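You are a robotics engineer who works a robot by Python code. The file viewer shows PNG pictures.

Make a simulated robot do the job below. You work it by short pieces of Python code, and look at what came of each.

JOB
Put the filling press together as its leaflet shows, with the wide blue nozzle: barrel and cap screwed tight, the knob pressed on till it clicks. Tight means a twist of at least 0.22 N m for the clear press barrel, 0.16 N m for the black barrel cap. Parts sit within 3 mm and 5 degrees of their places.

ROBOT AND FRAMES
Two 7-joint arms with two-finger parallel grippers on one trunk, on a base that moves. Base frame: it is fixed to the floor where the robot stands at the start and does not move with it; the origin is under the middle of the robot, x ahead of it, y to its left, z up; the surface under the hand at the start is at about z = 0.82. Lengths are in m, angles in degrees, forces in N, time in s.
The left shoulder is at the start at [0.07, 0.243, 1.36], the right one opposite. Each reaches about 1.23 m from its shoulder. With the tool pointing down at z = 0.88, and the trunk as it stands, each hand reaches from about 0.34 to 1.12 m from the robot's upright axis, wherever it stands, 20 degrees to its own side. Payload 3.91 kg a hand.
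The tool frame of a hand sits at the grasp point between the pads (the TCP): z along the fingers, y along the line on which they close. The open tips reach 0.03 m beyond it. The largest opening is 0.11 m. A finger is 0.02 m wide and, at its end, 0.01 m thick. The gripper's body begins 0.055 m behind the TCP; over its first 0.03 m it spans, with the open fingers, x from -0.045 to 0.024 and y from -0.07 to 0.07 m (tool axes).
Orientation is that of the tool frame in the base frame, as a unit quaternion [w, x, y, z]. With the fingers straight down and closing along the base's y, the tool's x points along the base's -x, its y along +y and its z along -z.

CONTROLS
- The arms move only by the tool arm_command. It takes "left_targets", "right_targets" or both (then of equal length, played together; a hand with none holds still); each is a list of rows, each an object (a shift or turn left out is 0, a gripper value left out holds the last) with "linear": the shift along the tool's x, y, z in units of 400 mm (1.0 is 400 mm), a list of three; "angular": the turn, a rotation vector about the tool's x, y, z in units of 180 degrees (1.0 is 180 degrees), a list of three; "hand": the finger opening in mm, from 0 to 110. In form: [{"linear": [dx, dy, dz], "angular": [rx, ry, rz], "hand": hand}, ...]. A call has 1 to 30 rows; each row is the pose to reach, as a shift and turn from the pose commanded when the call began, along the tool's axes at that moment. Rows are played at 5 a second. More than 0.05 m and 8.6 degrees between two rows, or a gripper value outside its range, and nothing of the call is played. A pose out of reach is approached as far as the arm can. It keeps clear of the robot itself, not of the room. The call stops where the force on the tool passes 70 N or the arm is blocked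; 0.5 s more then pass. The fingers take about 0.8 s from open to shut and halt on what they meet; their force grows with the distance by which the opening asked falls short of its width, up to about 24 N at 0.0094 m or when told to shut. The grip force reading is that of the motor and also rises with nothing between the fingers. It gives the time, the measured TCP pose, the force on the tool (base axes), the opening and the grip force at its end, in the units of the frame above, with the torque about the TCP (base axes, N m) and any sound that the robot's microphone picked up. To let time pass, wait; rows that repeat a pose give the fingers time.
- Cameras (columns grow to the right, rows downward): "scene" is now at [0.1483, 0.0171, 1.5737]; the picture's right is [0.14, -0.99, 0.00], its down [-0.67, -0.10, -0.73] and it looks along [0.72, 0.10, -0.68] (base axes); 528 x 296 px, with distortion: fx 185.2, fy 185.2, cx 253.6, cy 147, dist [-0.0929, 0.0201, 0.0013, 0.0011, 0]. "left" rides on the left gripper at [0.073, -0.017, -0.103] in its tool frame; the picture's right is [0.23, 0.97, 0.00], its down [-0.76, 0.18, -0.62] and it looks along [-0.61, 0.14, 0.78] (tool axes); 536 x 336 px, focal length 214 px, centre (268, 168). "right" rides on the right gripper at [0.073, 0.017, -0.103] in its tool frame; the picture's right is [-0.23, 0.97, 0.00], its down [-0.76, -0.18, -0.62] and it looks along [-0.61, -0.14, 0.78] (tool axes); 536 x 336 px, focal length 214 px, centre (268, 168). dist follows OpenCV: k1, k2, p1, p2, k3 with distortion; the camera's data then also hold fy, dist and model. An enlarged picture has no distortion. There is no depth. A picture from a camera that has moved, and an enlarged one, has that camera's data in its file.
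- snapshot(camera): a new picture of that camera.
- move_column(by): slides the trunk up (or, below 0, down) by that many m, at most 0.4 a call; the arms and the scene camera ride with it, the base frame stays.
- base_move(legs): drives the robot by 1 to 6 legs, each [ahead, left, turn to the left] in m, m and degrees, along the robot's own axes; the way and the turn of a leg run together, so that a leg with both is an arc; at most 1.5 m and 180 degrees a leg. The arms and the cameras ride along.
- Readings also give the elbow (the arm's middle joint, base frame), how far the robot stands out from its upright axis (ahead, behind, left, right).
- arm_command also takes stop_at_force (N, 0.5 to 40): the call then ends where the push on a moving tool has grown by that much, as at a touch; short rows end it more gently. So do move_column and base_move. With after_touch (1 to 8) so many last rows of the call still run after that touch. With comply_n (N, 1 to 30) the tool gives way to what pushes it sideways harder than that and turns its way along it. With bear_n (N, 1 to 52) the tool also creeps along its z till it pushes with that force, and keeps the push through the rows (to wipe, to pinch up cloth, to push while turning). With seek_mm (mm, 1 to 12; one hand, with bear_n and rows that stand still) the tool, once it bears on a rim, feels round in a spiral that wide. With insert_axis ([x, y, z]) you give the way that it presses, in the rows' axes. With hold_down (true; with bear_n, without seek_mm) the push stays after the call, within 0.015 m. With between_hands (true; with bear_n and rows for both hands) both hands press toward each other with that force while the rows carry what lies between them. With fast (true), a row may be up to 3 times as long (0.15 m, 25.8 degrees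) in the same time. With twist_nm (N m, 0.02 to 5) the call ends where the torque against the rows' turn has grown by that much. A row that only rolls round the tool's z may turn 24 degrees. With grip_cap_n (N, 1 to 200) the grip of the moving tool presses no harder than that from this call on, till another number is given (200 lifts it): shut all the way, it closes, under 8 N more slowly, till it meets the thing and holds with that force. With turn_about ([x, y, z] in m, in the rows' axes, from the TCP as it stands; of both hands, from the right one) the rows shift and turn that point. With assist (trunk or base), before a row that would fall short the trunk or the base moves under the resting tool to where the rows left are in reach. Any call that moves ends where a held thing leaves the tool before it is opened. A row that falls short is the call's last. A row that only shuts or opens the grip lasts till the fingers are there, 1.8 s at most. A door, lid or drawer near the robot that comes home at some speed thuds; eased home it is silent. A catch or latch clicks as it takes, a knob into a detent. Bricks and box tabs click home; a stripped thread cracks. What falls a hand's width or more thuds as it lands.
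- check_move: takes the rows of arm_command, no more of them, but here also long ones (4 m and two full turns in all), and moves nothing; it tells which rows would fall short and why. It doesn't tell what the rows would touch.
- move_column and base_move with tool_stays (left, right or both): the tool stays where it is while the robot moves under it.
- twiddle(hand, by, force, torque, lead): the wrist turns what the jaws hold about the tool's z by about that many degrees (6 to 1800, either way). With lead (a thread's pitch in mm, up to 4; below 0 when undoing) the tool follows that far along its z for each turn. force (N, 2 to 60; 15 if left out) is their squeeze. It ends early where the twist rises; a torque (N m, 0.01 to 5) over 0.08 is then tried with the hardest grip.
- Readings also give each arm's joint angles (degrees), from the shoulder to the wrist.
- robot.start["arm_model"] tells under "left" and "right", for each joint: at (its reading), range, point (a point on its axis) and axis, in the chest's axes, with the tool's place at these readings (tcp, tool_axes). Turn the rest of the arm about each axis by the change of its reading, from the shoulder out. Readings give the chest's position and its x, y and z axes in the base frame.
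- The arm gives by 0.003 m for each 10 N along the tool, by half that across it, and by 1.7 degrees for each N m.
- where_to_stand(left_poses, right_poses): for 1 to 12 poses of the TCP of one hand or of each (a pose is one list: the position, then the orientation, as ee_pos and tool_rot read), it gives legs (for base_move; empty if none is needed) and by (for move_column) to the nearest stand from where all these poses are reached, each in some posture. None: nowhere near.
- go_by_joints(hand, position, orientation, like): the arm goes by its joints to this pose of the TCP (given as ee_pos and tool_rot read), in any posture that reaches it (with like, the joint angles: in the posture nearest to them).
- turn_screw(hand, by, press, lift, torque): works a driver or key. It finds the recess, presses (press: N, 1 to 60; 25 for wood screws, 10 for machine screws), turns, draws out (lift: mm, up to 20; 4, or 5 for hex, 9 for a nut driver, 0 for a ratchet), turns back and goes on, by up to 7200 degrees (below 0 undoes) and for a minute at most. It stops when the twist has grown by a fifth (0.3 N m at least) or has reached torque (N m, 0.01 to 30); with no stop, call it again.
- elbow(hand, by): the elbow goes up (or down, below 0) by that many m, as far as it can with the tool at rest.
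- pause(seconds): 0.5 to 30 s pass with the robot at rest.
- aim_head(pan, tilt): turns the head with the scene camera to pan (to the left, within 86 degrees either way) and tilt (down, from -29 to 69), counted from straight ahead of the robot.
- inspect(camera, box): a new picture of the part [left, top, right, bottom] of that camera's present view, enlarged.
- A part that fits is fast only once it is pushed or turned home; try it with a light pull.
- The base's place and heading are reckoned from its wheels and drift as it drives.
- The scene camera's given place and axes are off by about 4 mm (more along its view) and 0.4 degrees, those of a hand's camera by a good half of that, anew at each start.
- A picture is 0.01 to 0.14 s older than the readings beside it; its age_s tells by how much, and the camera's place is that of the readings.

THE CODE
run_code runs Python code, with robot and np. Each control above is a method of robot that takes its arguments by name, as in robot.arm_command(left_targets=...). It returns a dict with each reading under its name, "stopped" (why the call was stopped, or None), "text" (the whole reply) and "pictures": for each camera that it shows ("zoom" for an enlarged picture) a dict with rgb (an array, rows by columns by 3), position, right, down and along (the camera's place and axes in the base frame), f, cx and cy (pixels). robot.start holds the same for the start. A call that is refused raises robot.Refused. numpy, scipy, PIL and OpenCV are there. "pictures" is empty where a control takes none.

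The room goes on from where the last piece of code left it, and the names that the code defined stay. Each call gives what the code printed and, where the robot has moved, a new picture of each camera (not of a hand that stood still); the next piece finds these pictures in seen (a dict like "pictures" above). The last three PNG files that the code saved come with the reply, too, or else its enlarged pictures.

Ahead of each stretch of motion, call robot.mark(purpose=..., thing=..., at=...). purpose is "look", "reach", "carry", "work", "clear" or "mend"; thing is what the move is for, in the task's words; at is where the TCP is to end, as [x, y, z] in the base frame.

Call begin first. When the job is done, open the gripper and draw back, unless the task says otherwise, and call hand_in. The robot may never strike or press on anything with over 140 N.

Request:
begin()

```text
The code runs in /workdir/runs/start0.
time_s: 0.0
left_ee_pos: [0.6411, 0.2479, 1.1241]
left_tool_rot: [-0.001, 0.0, 1.0, 0.0]
left_ft_force: [0.6, -0.2, -0.6]
left_wrist_torque: [-0.02, 0.0, 0.01]
left_width: 0.1102
left_gripper_force: 0.0
left_joint angles: [56.9, 52.7, -54.9, 123.4, 77.0, -106.6, 62.6]
left_elbow: [0.3784, 0.6539, 1.185]
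right_ee_pos: [0.8826, -0.0348, 0.9431]
right_tool_rot: [-0.001, 0.0, 1.0, 0.0]
right_ft_force: [0.1, -0.3, -1.1]
right_wrist_torque: [0.03, 0.02, 0.02]
right_width: 0.1101
right_gripper_force: 0.0
right_joint angles: [37.1, -8.9, -11.2, 78.0, -0.2, -115.5, 14.2]
right_elbow: [0.4192, -0.1514, 0.9563]
trunk travel left (down, up): [-0.805, 0.135]
robot x, y, heading: [0.0011, 0.0002, -0.0]
stands out: [0.942, 0.27, 0.752, 0.316]
chest position: [0.0118, 0.0048, 1.3599]
chest axes: [[1.0, 0.0, -0.0095], [0.0, 1.0, -0.0034], [0.0095, 0.0034, 0.9999]]
head pan, tilt: [8.1, 42.4]
at 0 s; pictures: scene, right, left
```

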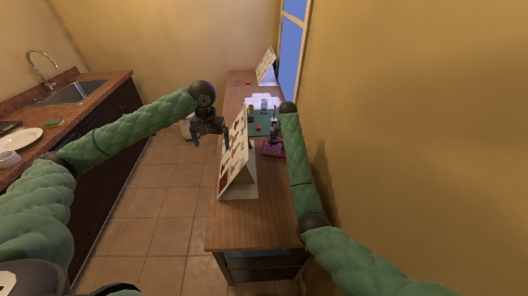

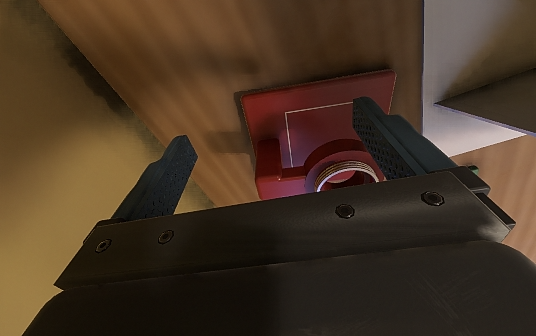

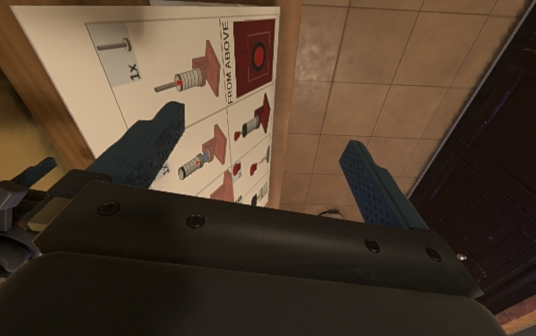

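```python
print(robot.start.keys())
print(robot.start['arm_model'])
for c,p in robot.start['pictures'].items():
    print(c,{k:(v if k!='rgb' else v.shape) for k,v in p.items()})
r=robot.inspect(camera='scene',box=[200,40,330,210])
r=robot.inspect(camera='scene',box=[225,85,305,165])
print(r.keys(), r['text'])
```

```text
dict_keys(['stopped', 'text', 'time_s', 'left_ee_pos', 'left_tool_rot', 'left_ft_force', 'left_wrist_torque', 'left_width', 'left_gripper_force', 'left_joint angles', 'left_elbow', 'right_ee_pos', 'right_tool_rot', 'right_ft_force', 'right_wrist_torque', 'right_width', 'right_gripper_force', 'right_joint angles', 'right_elbow', 'trunk travel left (down, up)', 'robot x, y, heading', 'stands out', 'chest position', 'chest axes', 'head pan, tilt', 'pictures', 'arm_model'])
{'left': {'at': [56.9, 52.68, -54.86, 123.37, 77.04, -106.63, 62.62], 'range': [[-66.0, 170.0], [-23.0, 147.0], [-147.0, 147.0], [2.0, 144.0], [-164.0, 164.0], [-115.0, 115.0], [-172.0, 172.0]], 'point': [[0.0571, 0.1513, 0.0018], [0.0571, 0.2379, 0.0021], [0.14, 0.3671, -0.0504], [0.3653, 0.6502, -0.1679], [0.4682, 0.5285, -0.1289], [0.6159, 0.2392, -0.0307], [0.6169, 0.2395, -0.0857]], 'axis': [[0.0, -1.0, -0.0034], [0.5381, -0.0028, 0.8429], [-0.511, -0.7964, 0.3235], [-0.0542, -0.3458, -0.9367], [-0.4353, 0.8525, -0.2895], [-0.8879, -0.4597, -0.0184], [-0.0179, -0.0053, 0.9998]], 'slides': [False, False, False, False, False, False, False], 'tcp': [0.6193, 0.2402, -0.2206], 'tool_axes': [[-0.9998, 0.0003, -0.0179], [0.0002, 1.0, 0.0053], [0.0179, 0.0053, -0.9998]]}, 'right': {'at': [37.07, -8.87, -11.21, 78.02, -0.21, -115.49, 14.17], 'range': [[-66.0, 170.0], [-23.0, 147.0], [-147.0, 147.0], [2.0, 144.0], [-164.0, 164.0], [-115.0, 115.0], [-172.0, 172.0]], 'point': [[0.0571, -0.1605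, 0.0008], [0.0571, -0.2471, 0.0005], [0.1549, -0.2217, -0.1264], [0.4114, -0.1552, -0.3994], [0.566, -0.1161, -0.3612], [0.8604, -0.042, -0.2094], [0.8614, -0.0417, -0.2644]], 'axis': [[0.0, -1.0, -0.0034], [-0.7921, 0.002, -0.6103], [0.603, 0.1568, -0.7821], [0.2463, -0.9692, -0.0045], [0.8674, 0.2184, 0.4471], [0.2447, -0.9696, -0.0012], [0.0179, 0.0057, -0.9998]], 'slides': [False, False, False, False, False, False, False], 'tcp': [0.8638, -0.0409, -0.3993], 'tool_axes': [[-0.9998, 0.0001, -0.0179], [0.0, 1.0, 0.0057], [0.0179, 0.0057, -0.9998]]}}
scene {'position': array([0.1483, 0.0171, 1.5737]), 'right': array([ 0.1401, -0.9901,  0.002 ]), 'down': array([-0.6749, -0.097 , -0.7315]), 'along': array([ 0.7245,  0.1011, -0.6818]), 'f': 185.2, 'cx': 253.6, 'cy': 147.0, 'fy': 185.2, 'dist': array([-0.0929,  0.0201,  0.0013,  0.0011,  0.    ]), 'model': 'radial', 'age_s': 0.017, 'rgb': (296, 528, 3)}
right {'position': array([ 0.8083, -0.0165,  1.0455]), 'right': array([ 0.2277,  0.9737, -0.0012]), 'down': array([ 0.7614, -0.1773,  0.6235]), 'along': array([ 0.6069, -0.1429, -0.7818]), 'f': 214.3, 'cx': 268.0, 'cy': 168.0, 'age_s': 0.035, 'rgb': (336, 536, 3)}
left {'position': array([0.5668, 0.2318, 1.2278]), 'right': array([-0.2265,  0.974 , -0.0014]), 'down': array([0.7631, 0.1783, 0.6212]), 'along': array([ 0.6053,  0.1396, -0.7837]), 'f': 214.3, 'cx': 268.0, 'cy': 168.0, 'age_s': 0.043, 'rgb': (336, 536, 3)}
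dict_keys(['stopped', 'text', '3.65 times; it has an f, cx and cy of its own', 'pictures']) 3.65 times; it has an f, cx and cy of its own
at 0 s; pictures: 002_zoom.png, 003_zoom.png
```

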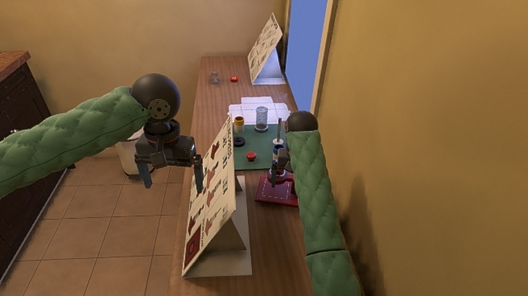

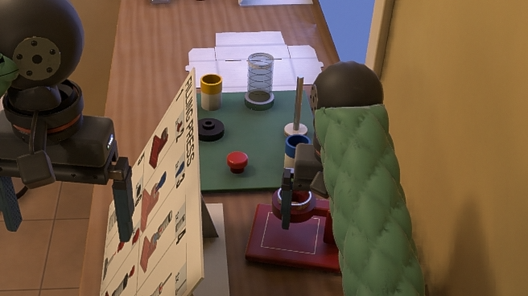

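```python
from PIL import Image
import cv2
def zoom(cam,box,name=None,scale=2):
    r=robot.inspect(camera=cam,box=box)
    p=r['pictures']['zoom']
    if name:
        im=Image.fromarray(p['rgb'])
        if scale!=1: im=im.resize((int(im.width*scale),int(im.height*scale)),Image.BICUBIC)
        im.save(name)
    return p
z1=zoom('scene',[235,90,305,165],'a.png')
z2=zoom('left',[0,0,290,215],'b.png')
z3=zoom('scene',[215,40,300,100],'c.png')
print({k:(v if k!='rgb' else v.shape) for k,v in z1.items()})
```

```text
{'position': array([0.1483, 0.0171, 1.5737]), 'right': array([ 0.1401, -0.9901,  0.002 ]), 'down': array([-0.6749, -0.097 , -0.7315]), 'along': array([ 0.7245,  0.1011, -0.6818]), 'f': 721.7, 'cx': 198.8, 'cy': 225.7, 'age_s': 0.017, 'rgb': (296, 528, 3)}
at 0 s; pictures: a.png, b.png, c.png
```

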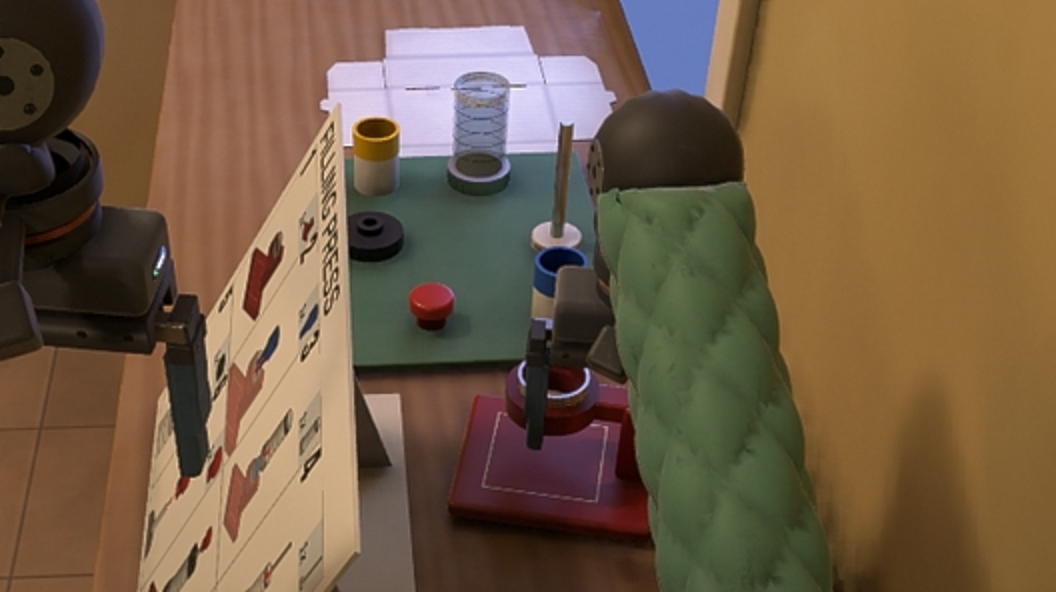

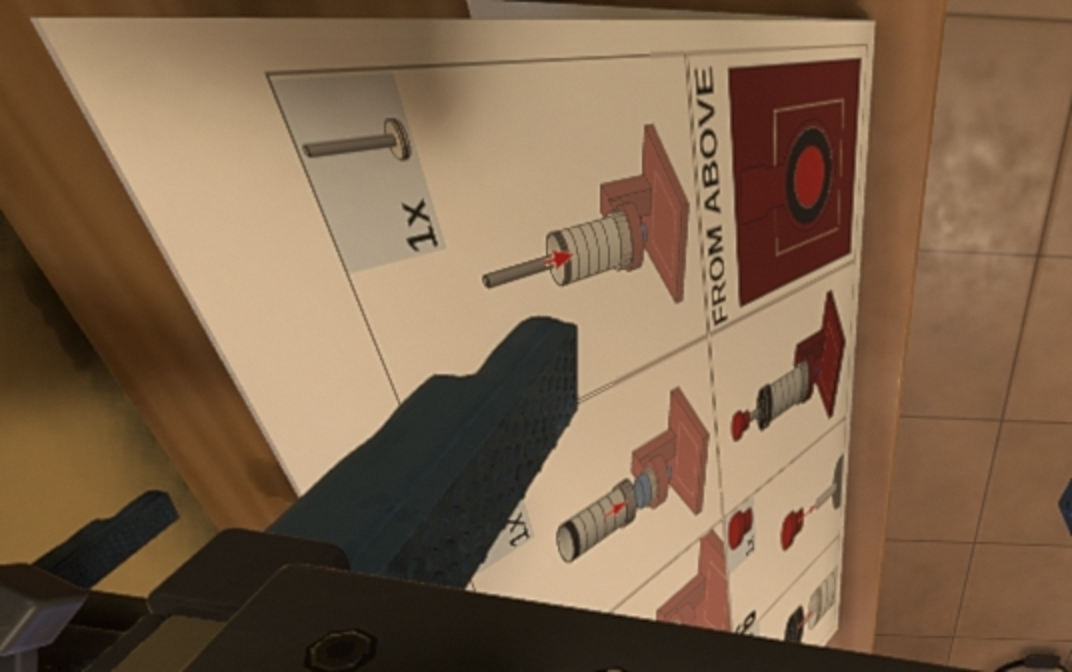

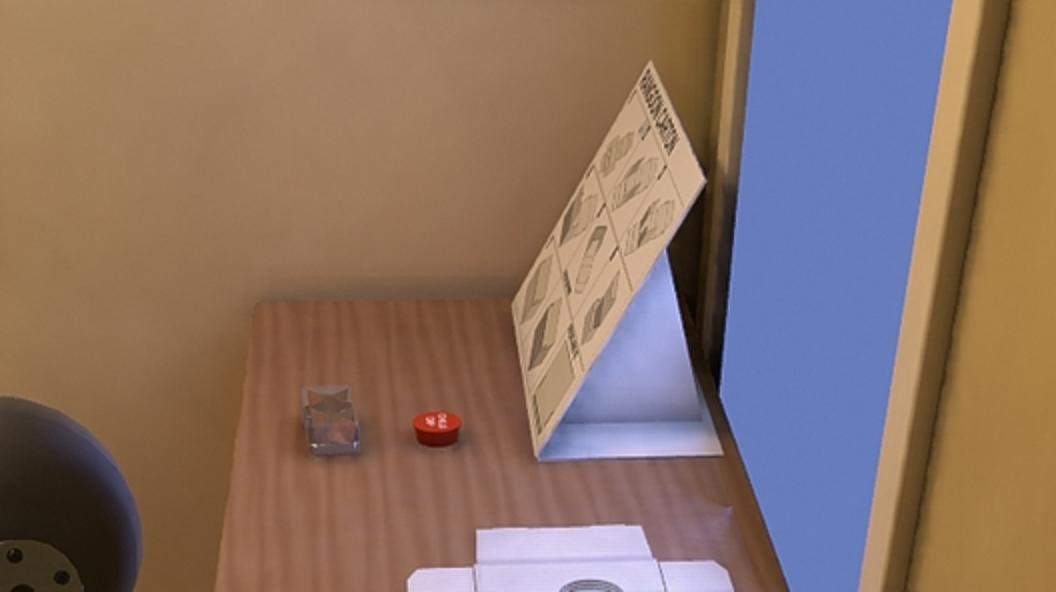

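```python
from scipy.spatial.transform import Rotation as Rot
np.set_printoptions(precision=4,suppress=True)
def ray(p,u,v):
    if 'dist' in p and p['dist'] is not None:
        K=np.array([[p['f'],0,p['cx']],[0,p.get('fy',p['f']),p['cy']],[0,0,1.]])
        x,y=cv2.undistortPoints(np.array([[[u,v]]],float),K,np.array(p['dist']))[0,0]
    else:
        x=(u-p['cx'])/p['f'];y=(v-p['cy'])/p['f']
    d=x*np.array(p['right'])+y*np.array(p['down'])+np.array(p['along'])
    return np.array(p['position']),d/np.linalg.norm(d)
def onz(p,u,v,z):
    o,d=ray(p,u,v);return o+d*(z-o[2])/d[2]
def proj(p,P):
    P=np.atleast_2d(P)-np.array(p['position'])
    x=P@np.array(p['right']);y=P@np.array(p['down']);z=P@np.array(p['along'])
    x=x/z;y=y/z
    if 'dist' in p and p['dist'] is not None:
        k1,k2,p1,p2,k3=p['dist'];r2=x*x+y*y
        s=1+k1*r2+k2*r2*r2
        x,y=x*s+2*p1*x*y+p2*(r2+2*x*x),y*s+p1*(r2+2*y*y)+2*p2*x*y
    return np.stack([x*p['f']+p['cx'],y*p['f']+p['cy']],1)
S0=robot.start['pictures']['scene']
for n,(u,v) in dict(tnl=(204,250),tnr=(303,248),tfl=(227,70),tfr=(277,69)).items(): print(n,onz(S0,u,v,0.82))
for n,(u,v) in dict(barrel=(478,180),yellow=(377,185),cap=(372,245),knob=(431,320),plunger=(556,242),standnl=(449,515),standfl=(478,402),matnl=(355,368),leafbase=(400,395)).items(): print(n,onz(z1,u/2,v/2,0.82))
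for n,(u,v) in dict(c1=(152,135),c2=(75,280),bin=(188,138),wall=(165,125)).items(): print(n,onz(S0,u,v,0.0))
for n,(u,v) in dict(c1=(133,71),c2=(0,190)).items(): print(n,onz(S0,u,v,0.9))
za=zoom('scene',[195,100,280,150],'a.png')
zb=zoom('scene',[190,150,275,200],'b.png')
zc=zoom('scene',[0,0,264,296],'c.png')
```

```text
tnl [0.3516 0.2359 0.82  ]
tnr [ 0.4128 -0.1385  0.82  ]
tfl [2.1559 0.5999 0.82  ]
tfr [2.2661 0.0489 0.82  ]
barrel [1.3384 0.106  0.82  ]
yellow [1.3158 0.2006 0.82  ]
cap [1.2171 0.1901 0.82  ]
knob [1.1152 0.1237 0.82  ]
plunger [1.2456 0.0256 0.82  ]
standnl [0.887  0.0821 0.82  ]
standfl [1.0153 0.0737 0.82  ]
matnl [1.0431 0.1773 0.82  ]
leafbase [1.0149 0.1362 0.82  ]
c1 [1.8631 1.6748 0.    ]
c2 [0.1925 1.3701 0.    ]
bin [1.8709 1.1401 0.    ]
wall [2.1055 1.6038 0.    ]
c1 [1.8511 1.5447 0.9   ]
c2 [0.4068 1.2533 0.9   ]
at 0 s; pictures: a.png, b.png, c.png
```

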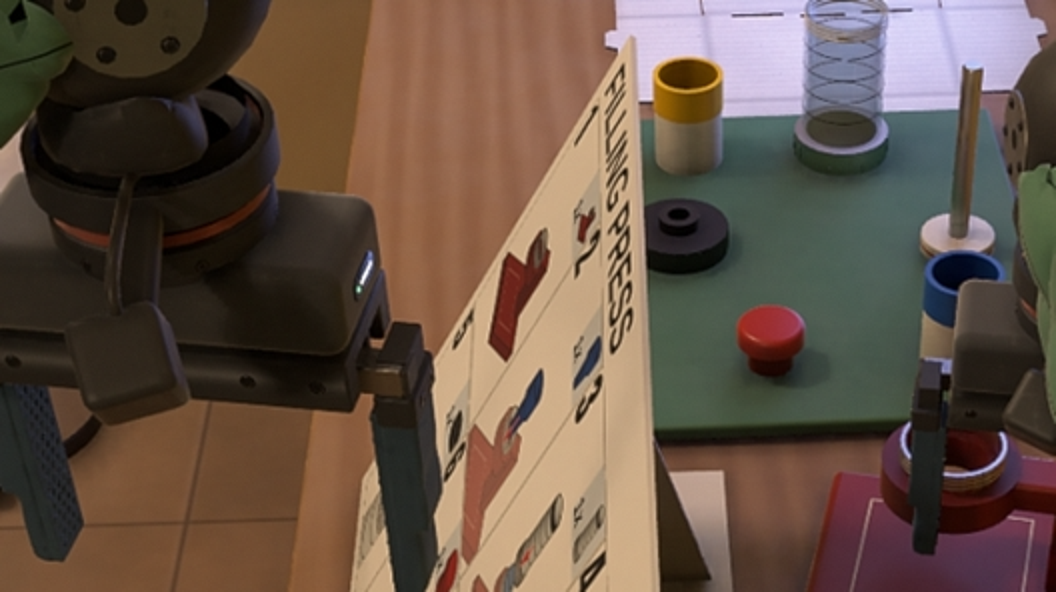

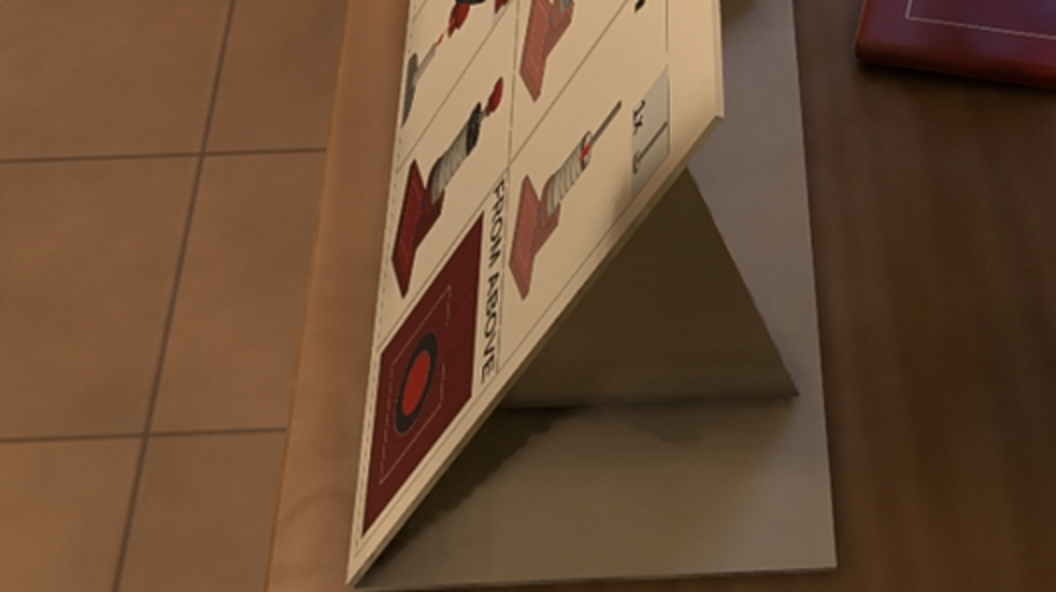

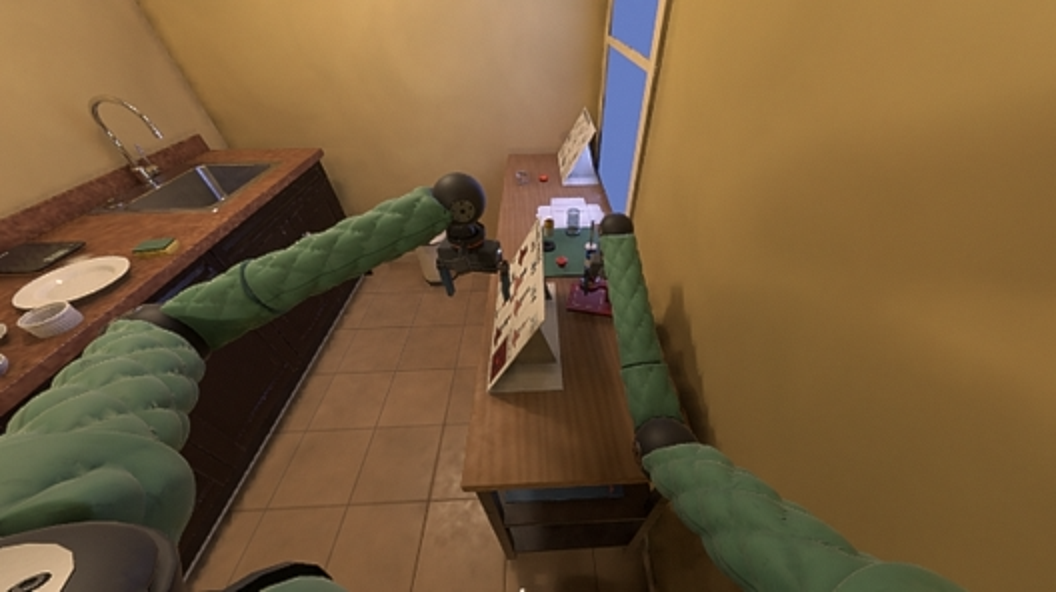

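```python
def tri(*obs):
    A=np.zeros((3,3));b=np.zeros(3);rs=[]
    for p,u,v in obs:
        o,d=ray(p,u,v);M=np.eye(3)-np.outer(d,d);A+=M;b+=M@o;rs.append((o,M))
    X=np.linalg.solve(A,b)
    return X,[round(float(np.linalg.norm(M@(X-o))),4) for o,M in rs]
print('near top',tri((z2,15,8),(zb,361,58.5)))
print('near bot',tri((z2,437.5,10),(zb,174,291.5)))
X,_=tri((z2,15,8),(zb,361,58.5))
print('far top',onz(za,315,18.5,X[2]))
print('base near back',onz(zb,418,284,0.82),'far back',onz(za,361.5,236,0.82))
zr=zoom('right',[220,50,420,210],'a.png')
zr2=zoom('right',[336,0,536,180],'b.png')
zs=zoom('scene',[250,125,300,165],'c.png')
```

```text
near top (array([0.6003, 0.0976, 1.0827]), [0.0012, 0.0012])
near bot (array([0.5734, 0.2493, 0.818 ]), [0.0022, 0.0022])
far top [1.0041 0.1782 1.0827]
base near back [0.6068 0.058  0.82  ] far back [1.0156 0.1368 0.82  ]
at 0 s; pictures: a.png, b.png, c.png
```

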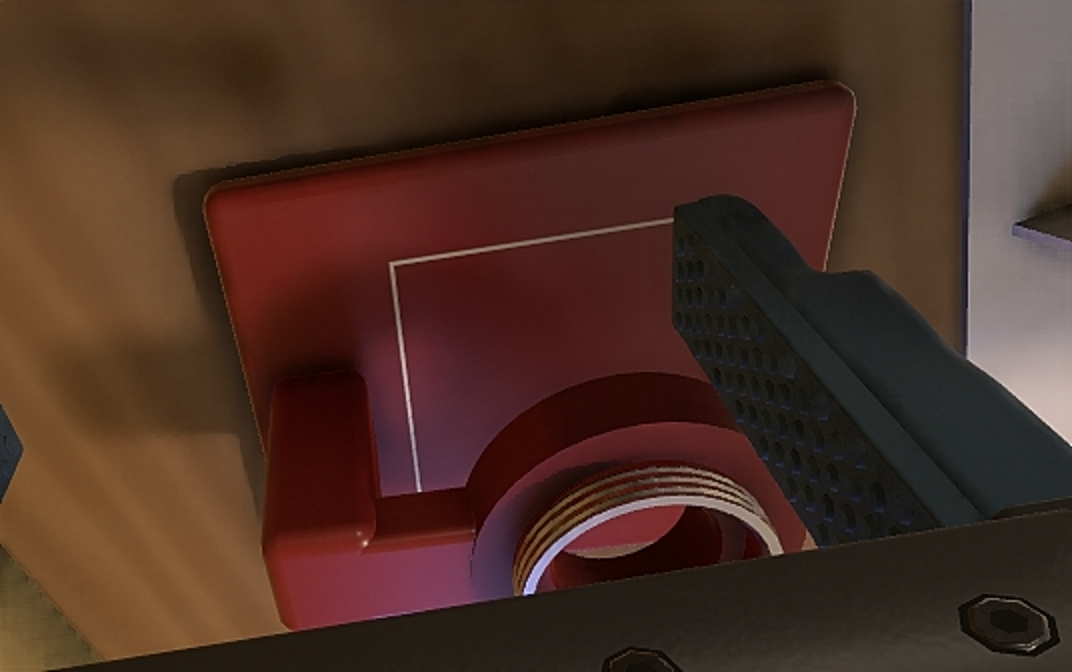

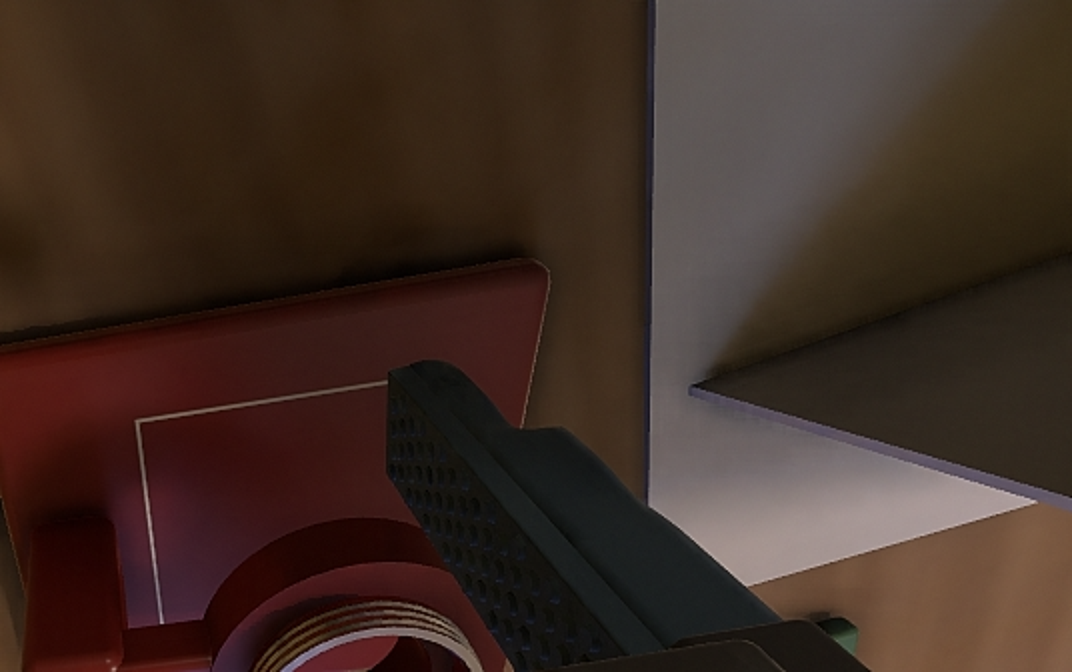

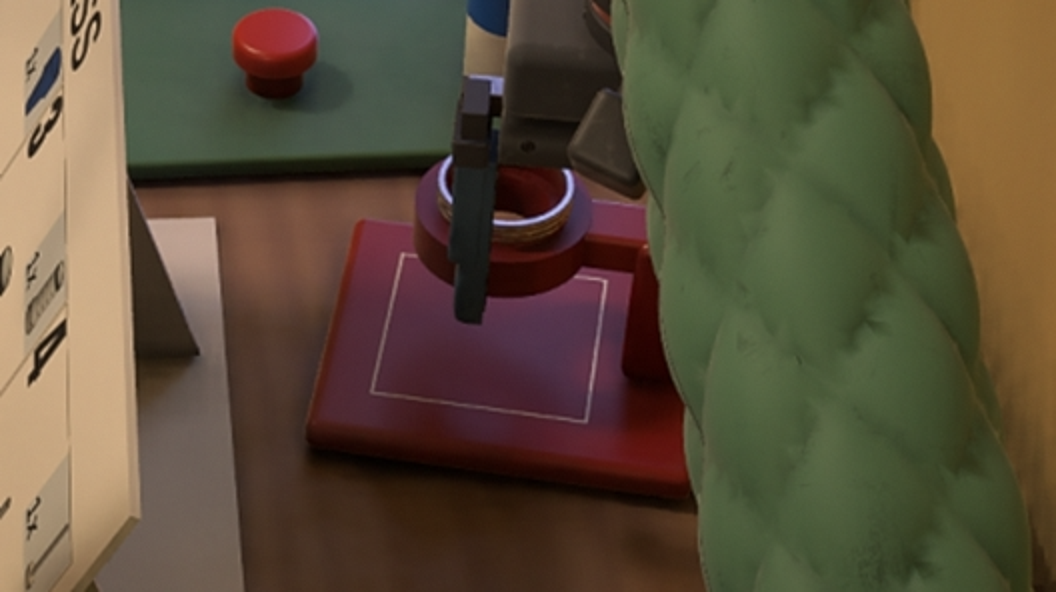

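```python
X,e=tri((zr,391/2,264/2),(zs,586/2,422/2));print(X,e)
zt=X[2]
sq=[onz(zs,u/2,v/2,zt) for u,v in [(586,422),(372,392),(402,254),(606,280)]]
print(np.array(sq),np.mean(sq,0))
print('plate corners',onz(zr,203/2,192/2,zt),onz(zr,850/2,85/2,zt),onz(zs,306/2,430/2,zt),onz(zs,357/2,220/2,zt))
from scipy.optimize import least_squares
def fit_circle(obs,x0):
    # horizontal circle (x,y,z,r) from edge pixels in several pictures
    def res(x):
        return np.array([np.linalg.norm(onz(p,u,v,x[2])[:2]-x[:2])-x[3] for p,u,v in obs])
    s=least_squares(res,x0);return s.x,np.abs(s.fun).max()
obs=[(zr,u/2,v/2) for u,v in [(529,590),(545,555),(590,519),(665,499),(730,510),(775,550)]]+[(zs,u/2,v/2) for u,v in [(441,190),(447,207),(505,226),(545,217),(570,190),(562,168)]]
print(fit_circle(obs,[0.94,0,0.9,0.02]))
print('post top',onz(zr,365/2,545/2,0.89),onz(zr,264/2,545/2,0.89),onz(zr,287/2,628/2,0.89))
print('post bottom',onz(zr,365/2,372/2,zt),onz(zr,275/2,382/2,zt))
```

```text
[ 0.9071 -0.0221  0.8285] [0.0014, 0.0014]
[[ 0.907  -0.0235  0.8285]
 [ 0.9118  0.06    0.8285]
 [ 0.9947  0.0557  0.8285]
 [ 0.9906 -0.0283  0.8285]] [0.951  0.016  0.8285]
plate corners [ 0.8786 -0.0618  0.8285] [0.8885 0.088  0.8285] [0.8873 0.0832 0.8285] [1.0134 0.0763 0.8285]
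(array([0.9574, 0.0199, 0.9054, 0.0261]), np.float64(0.0032293973165082833))
post top [ 0.9457 -0.0376  0.89  ] [ 0.9404 -0.0603  0.89  ] [ 0.9686 -0.062   0.89  ]
post bottom [ 0.937  -0.0333  0.8285] [ 0.9344 -0.0585  0.8285]
at 0 s; pictures: none, as the robot has not moved
```

```python
ST=dict(robot.start)
def upd(r,show=True,h=None):
    for k,v in r.items():
        if k not in('pictures',): ST[k]=v
    if show:
        print(r['text'])
    return r
def q2R(q): return Rot.from_quat([q[1],q[2],q[3],q[0]])
def R2q(R):
    q=R.as_quat();return [float(q[3]),float(q[0]),float(q[1]),float(q[2])]
def pose(h): return np.array(ST[h+'_ee_pos'],float),q2R(ST[h+'_tool_rot'])
RD=Rot.from_quat([0,1,0,0])
def down(yaw): return Rot.from_euler('z',yaw,degrees=True)*RD
def save(p,name,scale=2):
    im=Image.fromarray(p['rgb']);im.resize((int(im.width*scale),int(im.height*scale)),Image.BICUBIC).save(name)
robot.mark(purpose='look',thing='floor of the aisle beside the table',at=list(ST['left_ee_pos']))
r=upd(robot.aim_head(pan=62,tilt=45))
p=r['pictures'].get('scene') or robot.snapshot(camera='scene')['pictures']['scene']
S1=p;save(p,'a.png')
```

```text
time_s: 1.6
left_ee_pos: [0.6413, 0.2483, 1.1241]
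left_tool_rot: [-0.001, 0.0, 1.0, 0.0]
left_ft_force: [0.0, 0.6, -0.8]
left_wrist_torque: [-0.01, 0.02, 0.01]
left_width: 0.1102
left_gripper_force: 0.0
left_joint angles: [56.9, 52.7, -54.8, 123.3, 77.1, -106.6, 62.6]
left_elbow: [0.377, 0.6533, 1.185]
right_ee_pos: [0.8822, -0.0348, 0.9427]
right_tool_rot: [-0.001, 0.0, 1.0, 0.0]
right_ft_force: [0.1, 0.1, -0.2]
right_wrist_torque: [0.01, 0.01, 0.02]
right_width: 0.1101
right_gripper_force: 0.1
right_joint angles: [37.0, -8.9, -11.2, 78.0, -0.2, -115.5, 14.2]
right_elbow: [0.4184, -0.153, 0.952]
trunk travel left (down, up): [-0.805, 0.135]
robot x, y, heading: [0.0011, 0.0002, -0.0]
stands out: [0.942, 0.27, 0.752, 0.316]
chest position: [0.0118, 0.0048, 1.3599]
chest axes: [[1.0, 0.0, -0.0095], [0.0, 1.0, -0.0034], [0.0095, 0.0034, 0.9999]]
head pan, tilt: [61.9, 45.0]
at 2 s; pictures: scene, a.png
```

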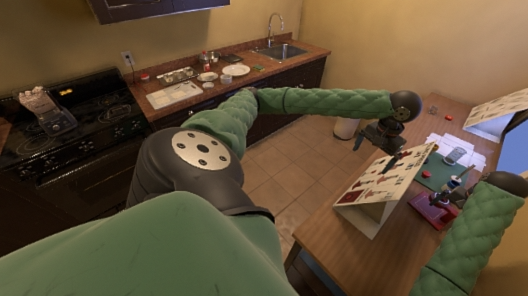

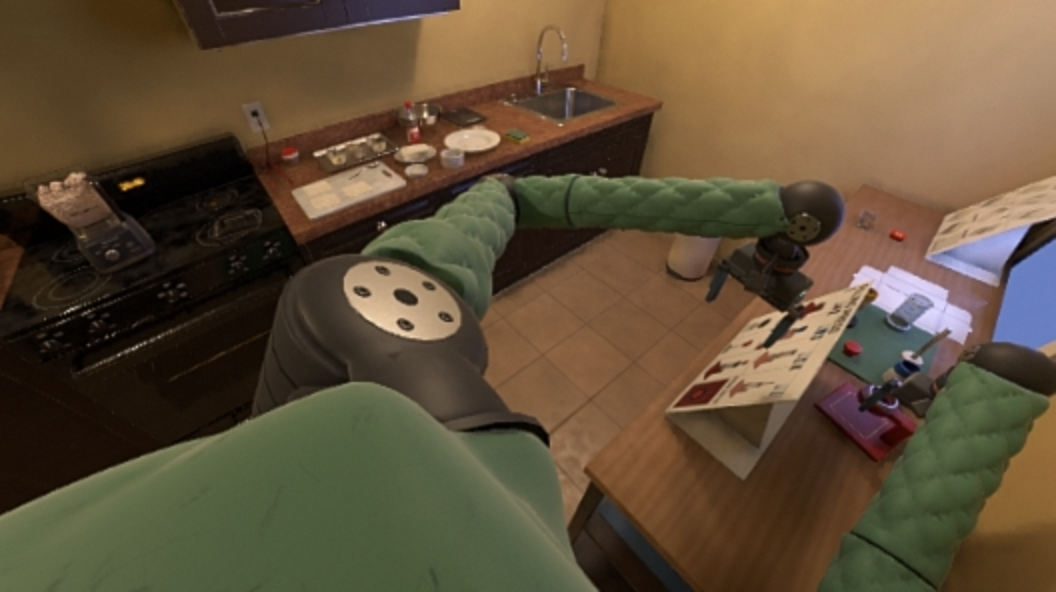

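```python
th=np.radians(11.4)
es=np.array([np.cos(th),np.sin(th),0]);et=np.array([-np.sin(th),np.cos(th),0])
def st(P): return np.array([P@es,P@et,P[2]])
for n,(u,v,z) in dict(counter=(298,243,0.9),counterfar=(662,105,0.9),stove=(50,345,0.88),handle=(75,372,0.8),handle2=(270,300,0.8),bin=(685,280,0),tcorner=(585,468,0.82),cab=(200,50,1.45),cab2=(460,8,1.45),floor=(490,295,0),floor2=(610,230,0)).items(): print(n,st(onz(S1,u/2,v/2,z)))
from scipy.spatial.transform import Slerp
from scipy.interpolate import PchipInterpolator
def rows_from(h,poses,base=None):
    p0,R0=base if base is not None else pose(h)
    out=[]
    for p,R,g in poses:
        row={'linear':(R0.inv().apply(np.array(p)-p0)/0.4).tolist(),'angular':((R0.inv()*R).as_rotvec()/np.pi).tolist()}
        if g is not None: row['hand']=float(g)
        out.append(row)
    return out
def path(h,wps,v=0.035,w=7.0,n=None,blend=0.04,base=None):
    """wps: list of (pos,R,hand). smooth path with rounded corners, eased ends"""
    p0,R0=base if base is not None else pose(h)
    P=[p0]+[np.array(a[0],float) for a in wps];Rs=[R0]+[a[1] for a in wps]
    G=[None]+[a[2] if len(a)>2 else None for a in wps]
    seg=[max(np.linalg.norm(P[i+1]-P[i])/v,np.degrees((Rs[i].inv()*Rs[i+1]).magnitude())/w,1e-3) for i in range(len(P)-1)]
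    T=np.r_[0,np.cumsum(seg)];P=np.array(P);sl=Slerp(T,Rot.concatenate(Rs))
    def lin(t): return np.array([np.interp(t,T,P[:,k]) for k in range(3)])
    def at(t):
        for i in range(1,len(T)-1):
            b=min(blend/v,seg[i-1]/2,seg[i]/2)
            if abs(t-T[i])<b:
                s=(t-T[i]+b)/(2*b)
                return (1-s)**2*lin(T[i]-b)+2*s*(1-s)*P[i]+s*s*lin(T[i]+b)
        return lin(t)
    if n is None: n=int(np.ceil(T[-1]))+2
    wt=np.ones(n)
    if n>=4: wt[0]=wt[-1]=0.35;wt[1]=wt[-2]=0.75
    ts=np.cumsum(wt)/wt.sum()*T[-1];ts[-1]=T[-1]
    out=[]
    for t in ts:
        i=min(np.searchsorted(T,t-1e-9),len(T)-1)
        out.append((at(t),sl(min(t,T[-1])),G[i]))
    return out
def brief(r,h):
    p,R=pose(h);ax=R.apply([0,0,1]);x=R.apply([-1,0,0])
    print(h,'t',r.get('time_s'),'pos',p,'yaw %.1f'%np.degrees(np.arctan2(x[1],x[0])),'z-axis',ax,'F',ST[h+'_ft_force'],'T',ST[h+'_wrist_torque'],'w',ST[h+'_width'],'gf',ST[h+'_gripper_force'],'\n  q',ST[h+'_joint angles'],'elb',ST[h+'_elbow'],'stopped:',r['stopped'])
    std=('time_s','left_','right_','trunk travel','robot x','stands out','chest','head pan')
    for l in r['text'].split('\n'):
        if not l.startswith(std) or 'mean' in l: print('  >',l)
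def go(h,wps,v=0.035,w=7.0,n=None,blend=0.04,check=False,**kw):
    rows=rows_from(h,path(h,wps,v,w,n,blend))
    if check:
        r=robot.check_move(**{h+'_targets':rows});print(len(rows),r['text']);return r
    r=upd(robot.arm_command(**{h+'_targets':rows},**kw),False);brief(r,h);return r
go('right',[([0.875,-0.04,1.02],down(0)),([0.72,-0.08,1.09],down(0))],check=True)
```

```text
counter [0.1793 1.1515 0.9   ]
counterfar [2.1177 1.1523 0.9   ]
stove [-0.4766  1.2008  0.88  ]
handle [-0.4785  1.1636  0.8   ]
handle2 [0.0316 1.0835 0.8   ]
bin [2.0288 0.6371 0.    ]
tcorner [0.3946 0.16   0.82  ]
cab [0.1586 0.9974 1.45  ]
cab2 [0.7452 1.0088 1.45  ]
floor [1.0083 1.3157 0.    ]
floor2 [2.0763 1.2824 0.    ]
10 every row is in reach
at 2 s; pictures: scene
```

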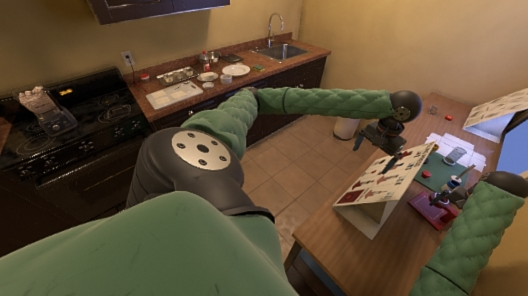

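```python
AM=robot.start['arm_model']
def fk(h,q,chest=None):
    m=AM[h];R=Rot.identity();t=np.zeros(3);pts=[]
    for i in range(7):
        a=np.array(m['axis'][i]);a=a/np.linalg.norm(a);p=np.array(m['point'][i])
        pts.append(R.apply(p)+t)
        Ri=Rot.from_rotvec(a*np.radians(q[i]-m['at'][i]))
        t=R.apply(p-Ri.apply(p))+t;R=R*Ri
    tcp=R.apply(m['tcp'])+t;Rt=R*Rot.from_matrix(np.array(m['tool_axes']).T)
    if chest is None: chest=(np.array(ST['chest position']),Rot.from_matrix(np.array(ST['chest axes']).T))
    c,Rc=chest
    return Rc.apply(tcp)+c,Rc*Rt,Rc.apply(np.array(pts))+c
for h in('left','right'):
    p,R,pts=fk(h,ST[h+'_joint angles']);print(h,p,R2q(R),pts[3],ST[h+'_ee_pos'],ST[h+'_elbow'])
q=np.array(ST['right_joint angles'])
for dq in ([8,0,0,0,0,3,0],):
    p,R,pts=fk('right',q+dq);print(p,R.apply([0,0,1]),pts[3],pts[5])
for q2 in ([0,10,30,110,0,-105,14],[0,10,-30,110,0,-105,14],[10,20,45,105,0,-105,14]):
    p,R,pts=fk('right',q2);print(q2,p,R.apply([0,0,1]),pts[3],pts[5])
```

```text
left [0.6295 0.2446 1.1329] [0.004078311315082883, -0.0004429923799964355, 0.9999915211150604, 0.0003589325232317669] [0.3754 0.6546 1.1864] [0.6413, 0.2483, 1.1241] [0.377, 0.6533, 1.185]
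right [ 0.8712 -0.0371  0.9515] [0.00330293119620932, 0.00015951692002601325, 0.9999935185938795, 0.001424068150630029] [ 0.4189 -0.1515  0.9567] [0.8822, -0.0348, 0.9427] [0.4184, -0.153, 0.952]
[ 0.9298 -0.0347  1.0688] [ 0.1957  0.0157 -0.9805] [ 0.4717 -0.1515  1.0094] [ 0.8926 -0.0377  1.255 ]
[0, 10, 30, 110, 0, -105, 14] [ 0.5326 -0.6092  0.822 ] [ 0.0755 -0.216  -0.9735] [ 0.1011 -0.3545  0.8313] [ 0.5182 -0.5682  1.0069]
[0, 10, -30, 110, 0, -105, 14] [ 0.5326 -0.0819  0.729 ] [ 0.0755 -0.1301 -0.9886] [ 0.101  -0.3179  0.8248] [ 0.5182 -0.0572  0.9168]
[10, 20, 45, 105, 0, -105, 14] [ 0.519  -0.8118  0.9617] [ 0.1632 -0.3421 -0.9254] [ 0.1815 -0.452   0.8736] [ 0.488  -0.7468  1.1375]
at 2 s; pictures: none, as the robot has not moved
```

```python
robot.mark(purpose='reach',thing='wide blue nozzle',at=[1.13,0.02,1.15])
r=upd(robot.move_column(by=0.12),False);brief(r,'right');print(ST['chest position'])
q=np.array(ST['right_joint angles']);p0,R0,_=fk('right',q)
q2=q+[8,0,0,0,0,4,0];p,R,_=fk('right',q2)
p=p+(pose('right')[0]-p0)
r=upd(robot.go_by_joints(hand='right',position=p.tolist(),orientation=R2q(R),like=q2.tolist()))
```

```text
right t 3.7 pos [ 0.8816 -0.0338  1.0621] yaw 0.0 z-axis [-0.004  0.    -1.   ] F [-0.2, 0.2, 0.0] T [0.02, 0.0, -0.01] w 0.1101 gf 0.1 
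  q [37.0, -8.8, -11.3, 78.1, -0.1, -115.7, 14.2] elb [0.419, -0.1534, 1.0759] stopped: None
[0.0128, 0.0061, 1.4802]
time_s: 5.1
left_ee_pos: [0.6418, 0.2469, 1.2444]
left_tool_rot: [-0.001, 0.001, 1.0, 0.0]
left_ft_force: [-0.6, 0.1, 0.4]
left_wrist_torque: [-0.01, -0.02, -0.01]
left_width: 0.1102
left_gripper_force: 0.0
left_joint angles: [56.8, 52.6, -54.8, 123.4, 77.0, -106.7, 62.7]
left_elbow: [0.3775, 0.653, 1.3037]
right_ee_pos: [0.9198, -0.0147, 1.1262]
right_tool_rot: [0.07, -0.013, 0.997, 0.005]
right_ft_force: [-1.4, -0.1, -0.7]
right_wrist_torque: [0.01, -0.01, 0.0]
right_width: 0.1101
right_gripper_force: 0.1
right_joint angles: [43.9, -1.2, -23.7, 78.2, 14.2, -110.6, 23.9]
right_elbow: [0.4695, -0.2166, 1.1114]
the right forearm leant on something, up to 71 N
trunk travel left (down, up): [-0.925, 0.015]
robot x, y, heading: [0.0011, 0.0001, -0.0]
stands out: [0.958, 0.27, 0.751, 0.311]
chest position: [0.0129, 0.006, 1.4807]
chest axes: [[1.0, -0.0006, -0.0094], [0.0005, 1.0, -0.0035], [0.0094, 0.0035, 0.9999]]
head pan, tilt: [61.9, 45.0]
stops so far: 1
stopped (right hand): the arm was blocked (forearm on something outside); the commanded pose is now the measured one
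at 5 s; pictures: scene, right, left
```

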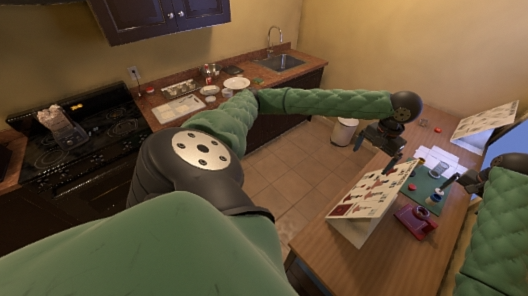

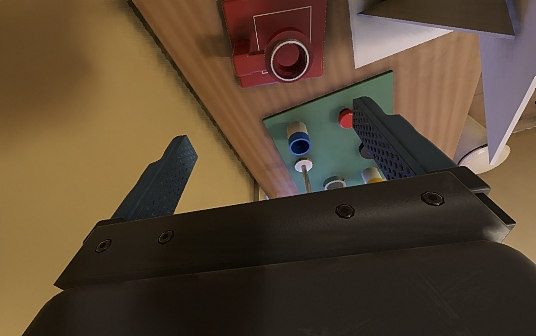

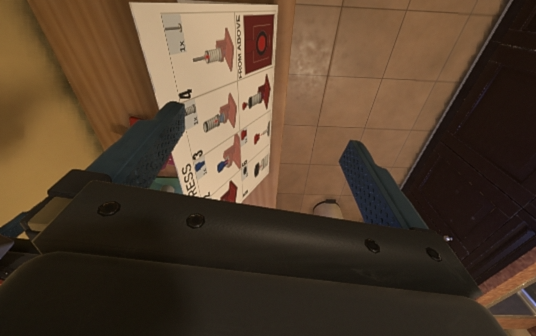

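```python
R1=seen['right'];L1=seen['left'];S2=seen['scene']
r1a=zoom('right',[200,0,360,100],'a.png')
r1b=zoom('right',[250,90,410,190],'b.png')
r1c=zoom('right',[376,90,536,190],'c.png')
l1a=zoom('left',[130,0,300,105]);l1b=zoom('left',[130,100,300,205])
```

```text
at 5 s; pictures: a.png, b.png, c.png
```

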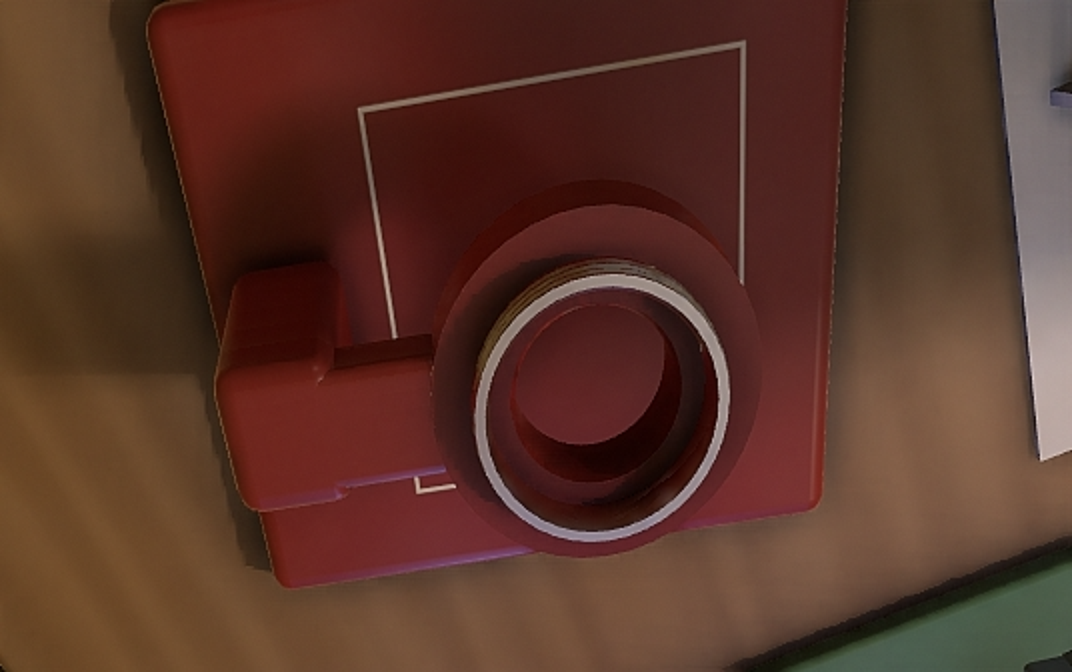

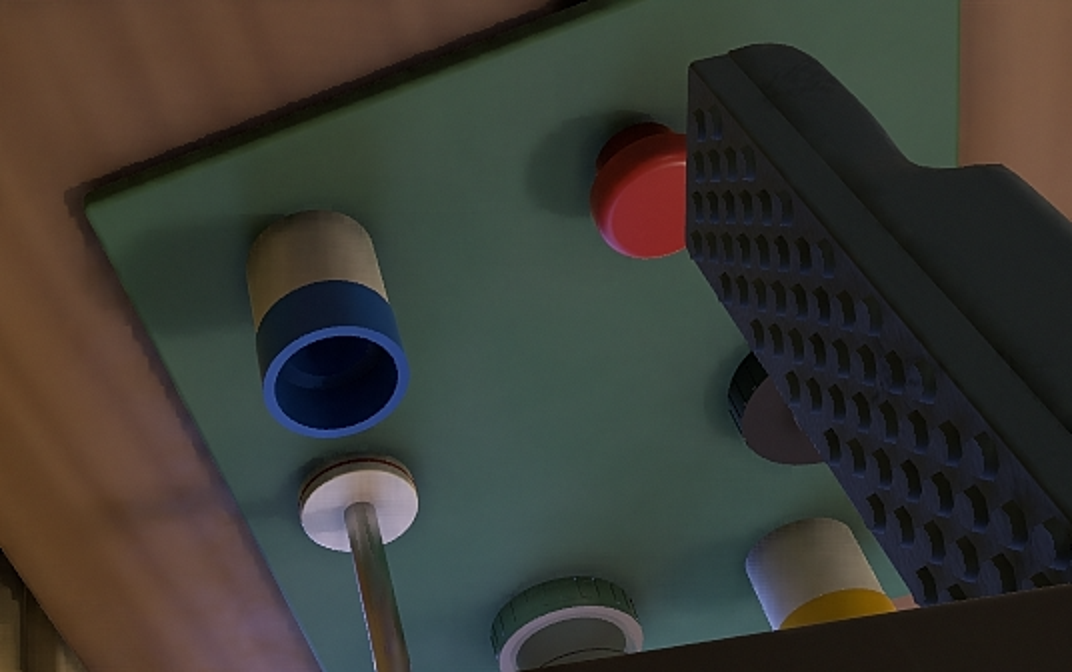

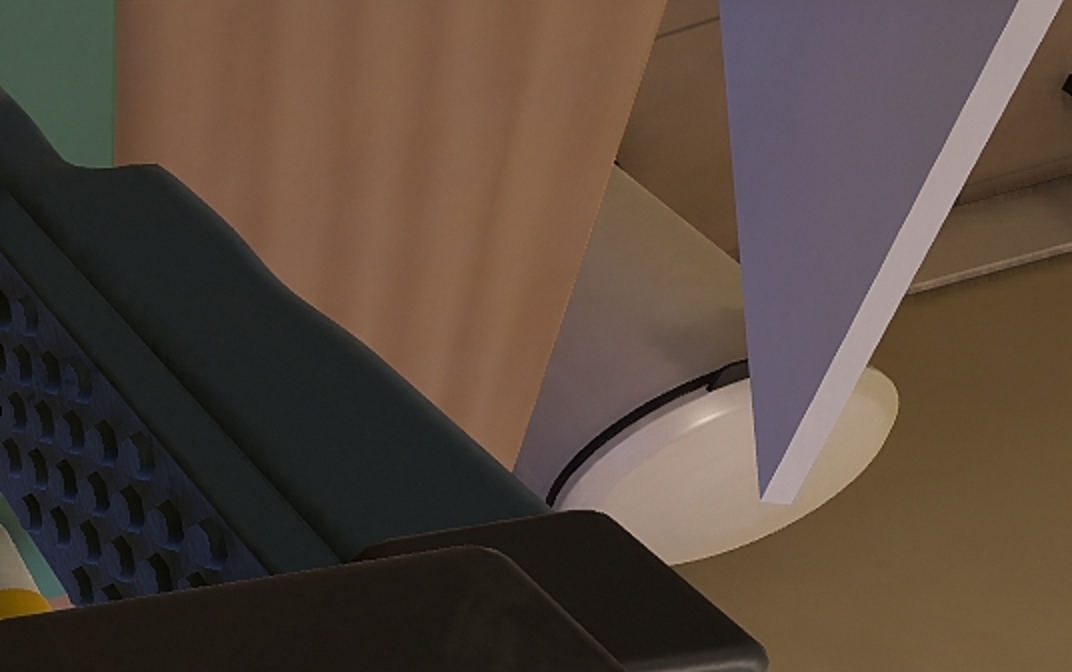

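```python
print('far top',tri((r1c,790/2,503/2),(za,315,18.5)))
print('near top',tri((L1,129,3),(z2,15,8),(zb,361,58.5)))
p,R=pose('right');print('tips',[p+R.apply([sx*0.01,sy*0.06,0.03]) for sx in(-1,1) for sy in(-1,1)])
ring_in=[(r1a,u/2,v/2) for u,v in [(487,420),(615,287),(718,395),(590,531),(530,327),(690,320),(675,488),(515,500)]]
ring_out=[(r1a,u/2,v/2) for u,v in [(475,420),(615,274),(730,395),(590,541)]]
print(fit_circle(ring_out+[(zr,u/2,v/2) for u,v in [(524,590),(665,494),(782,552)]],[0.95,0.02,0.9,0.024]))
print('sq',tri((r1a,361/2,109/2),(zr,391/2,264/2)),tri((r1a,361/2,109/2),(zs,586/2,422/2)))
print('plunger disc',tri((r1b,359/2,510/2),(za,957/2,232/2)))
print('blue top',tri((r1b,336/2,382/2),(za,964/2,271/2)))
print('knob top',tri((r1b,650/2,208/2),(za,771/2,325/2)))
save(l1a,'a.png');save(l1b,'b.png')
```

```text
far top (array([1.0099, 0.1796, 1.083 ]), [0.0032, 0.0032])
near top (array([0.6012, 0.0977, 1.0821]), [0.0011, 0.0014, 0.0014])
tips [array([ 0.9355, -0.0741,  1.0974]), array([0.9323, 0.0459, 1.0984]), array([ 0.9157, -0.0746,  1.0946]), array([0.9125, 0.0454, 1.0956])]
(array([0.9452, 0.0177, 0.9196, 0.0252]), np.float64(0.000722093001182332))
sq (array([ 0.9005, -0.0208,  0.8434]), [0.0004, 0.0004]) (array([ 0.9026, -0.0225,  0.8328]), [0.0007, 0.0007])
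plunger disc (array([1.2493, 0.0257, 0.8259]), [0.0008, 0.0008])
blue top (array([1.1312, 0.0194, 0.8812]), [0.0004, 0.0004])
knob top (array([1.1158, 0.1236, 0.8445]), [0.0003, 0.0003])
at 5 s; pictures: a.png, b.png
```

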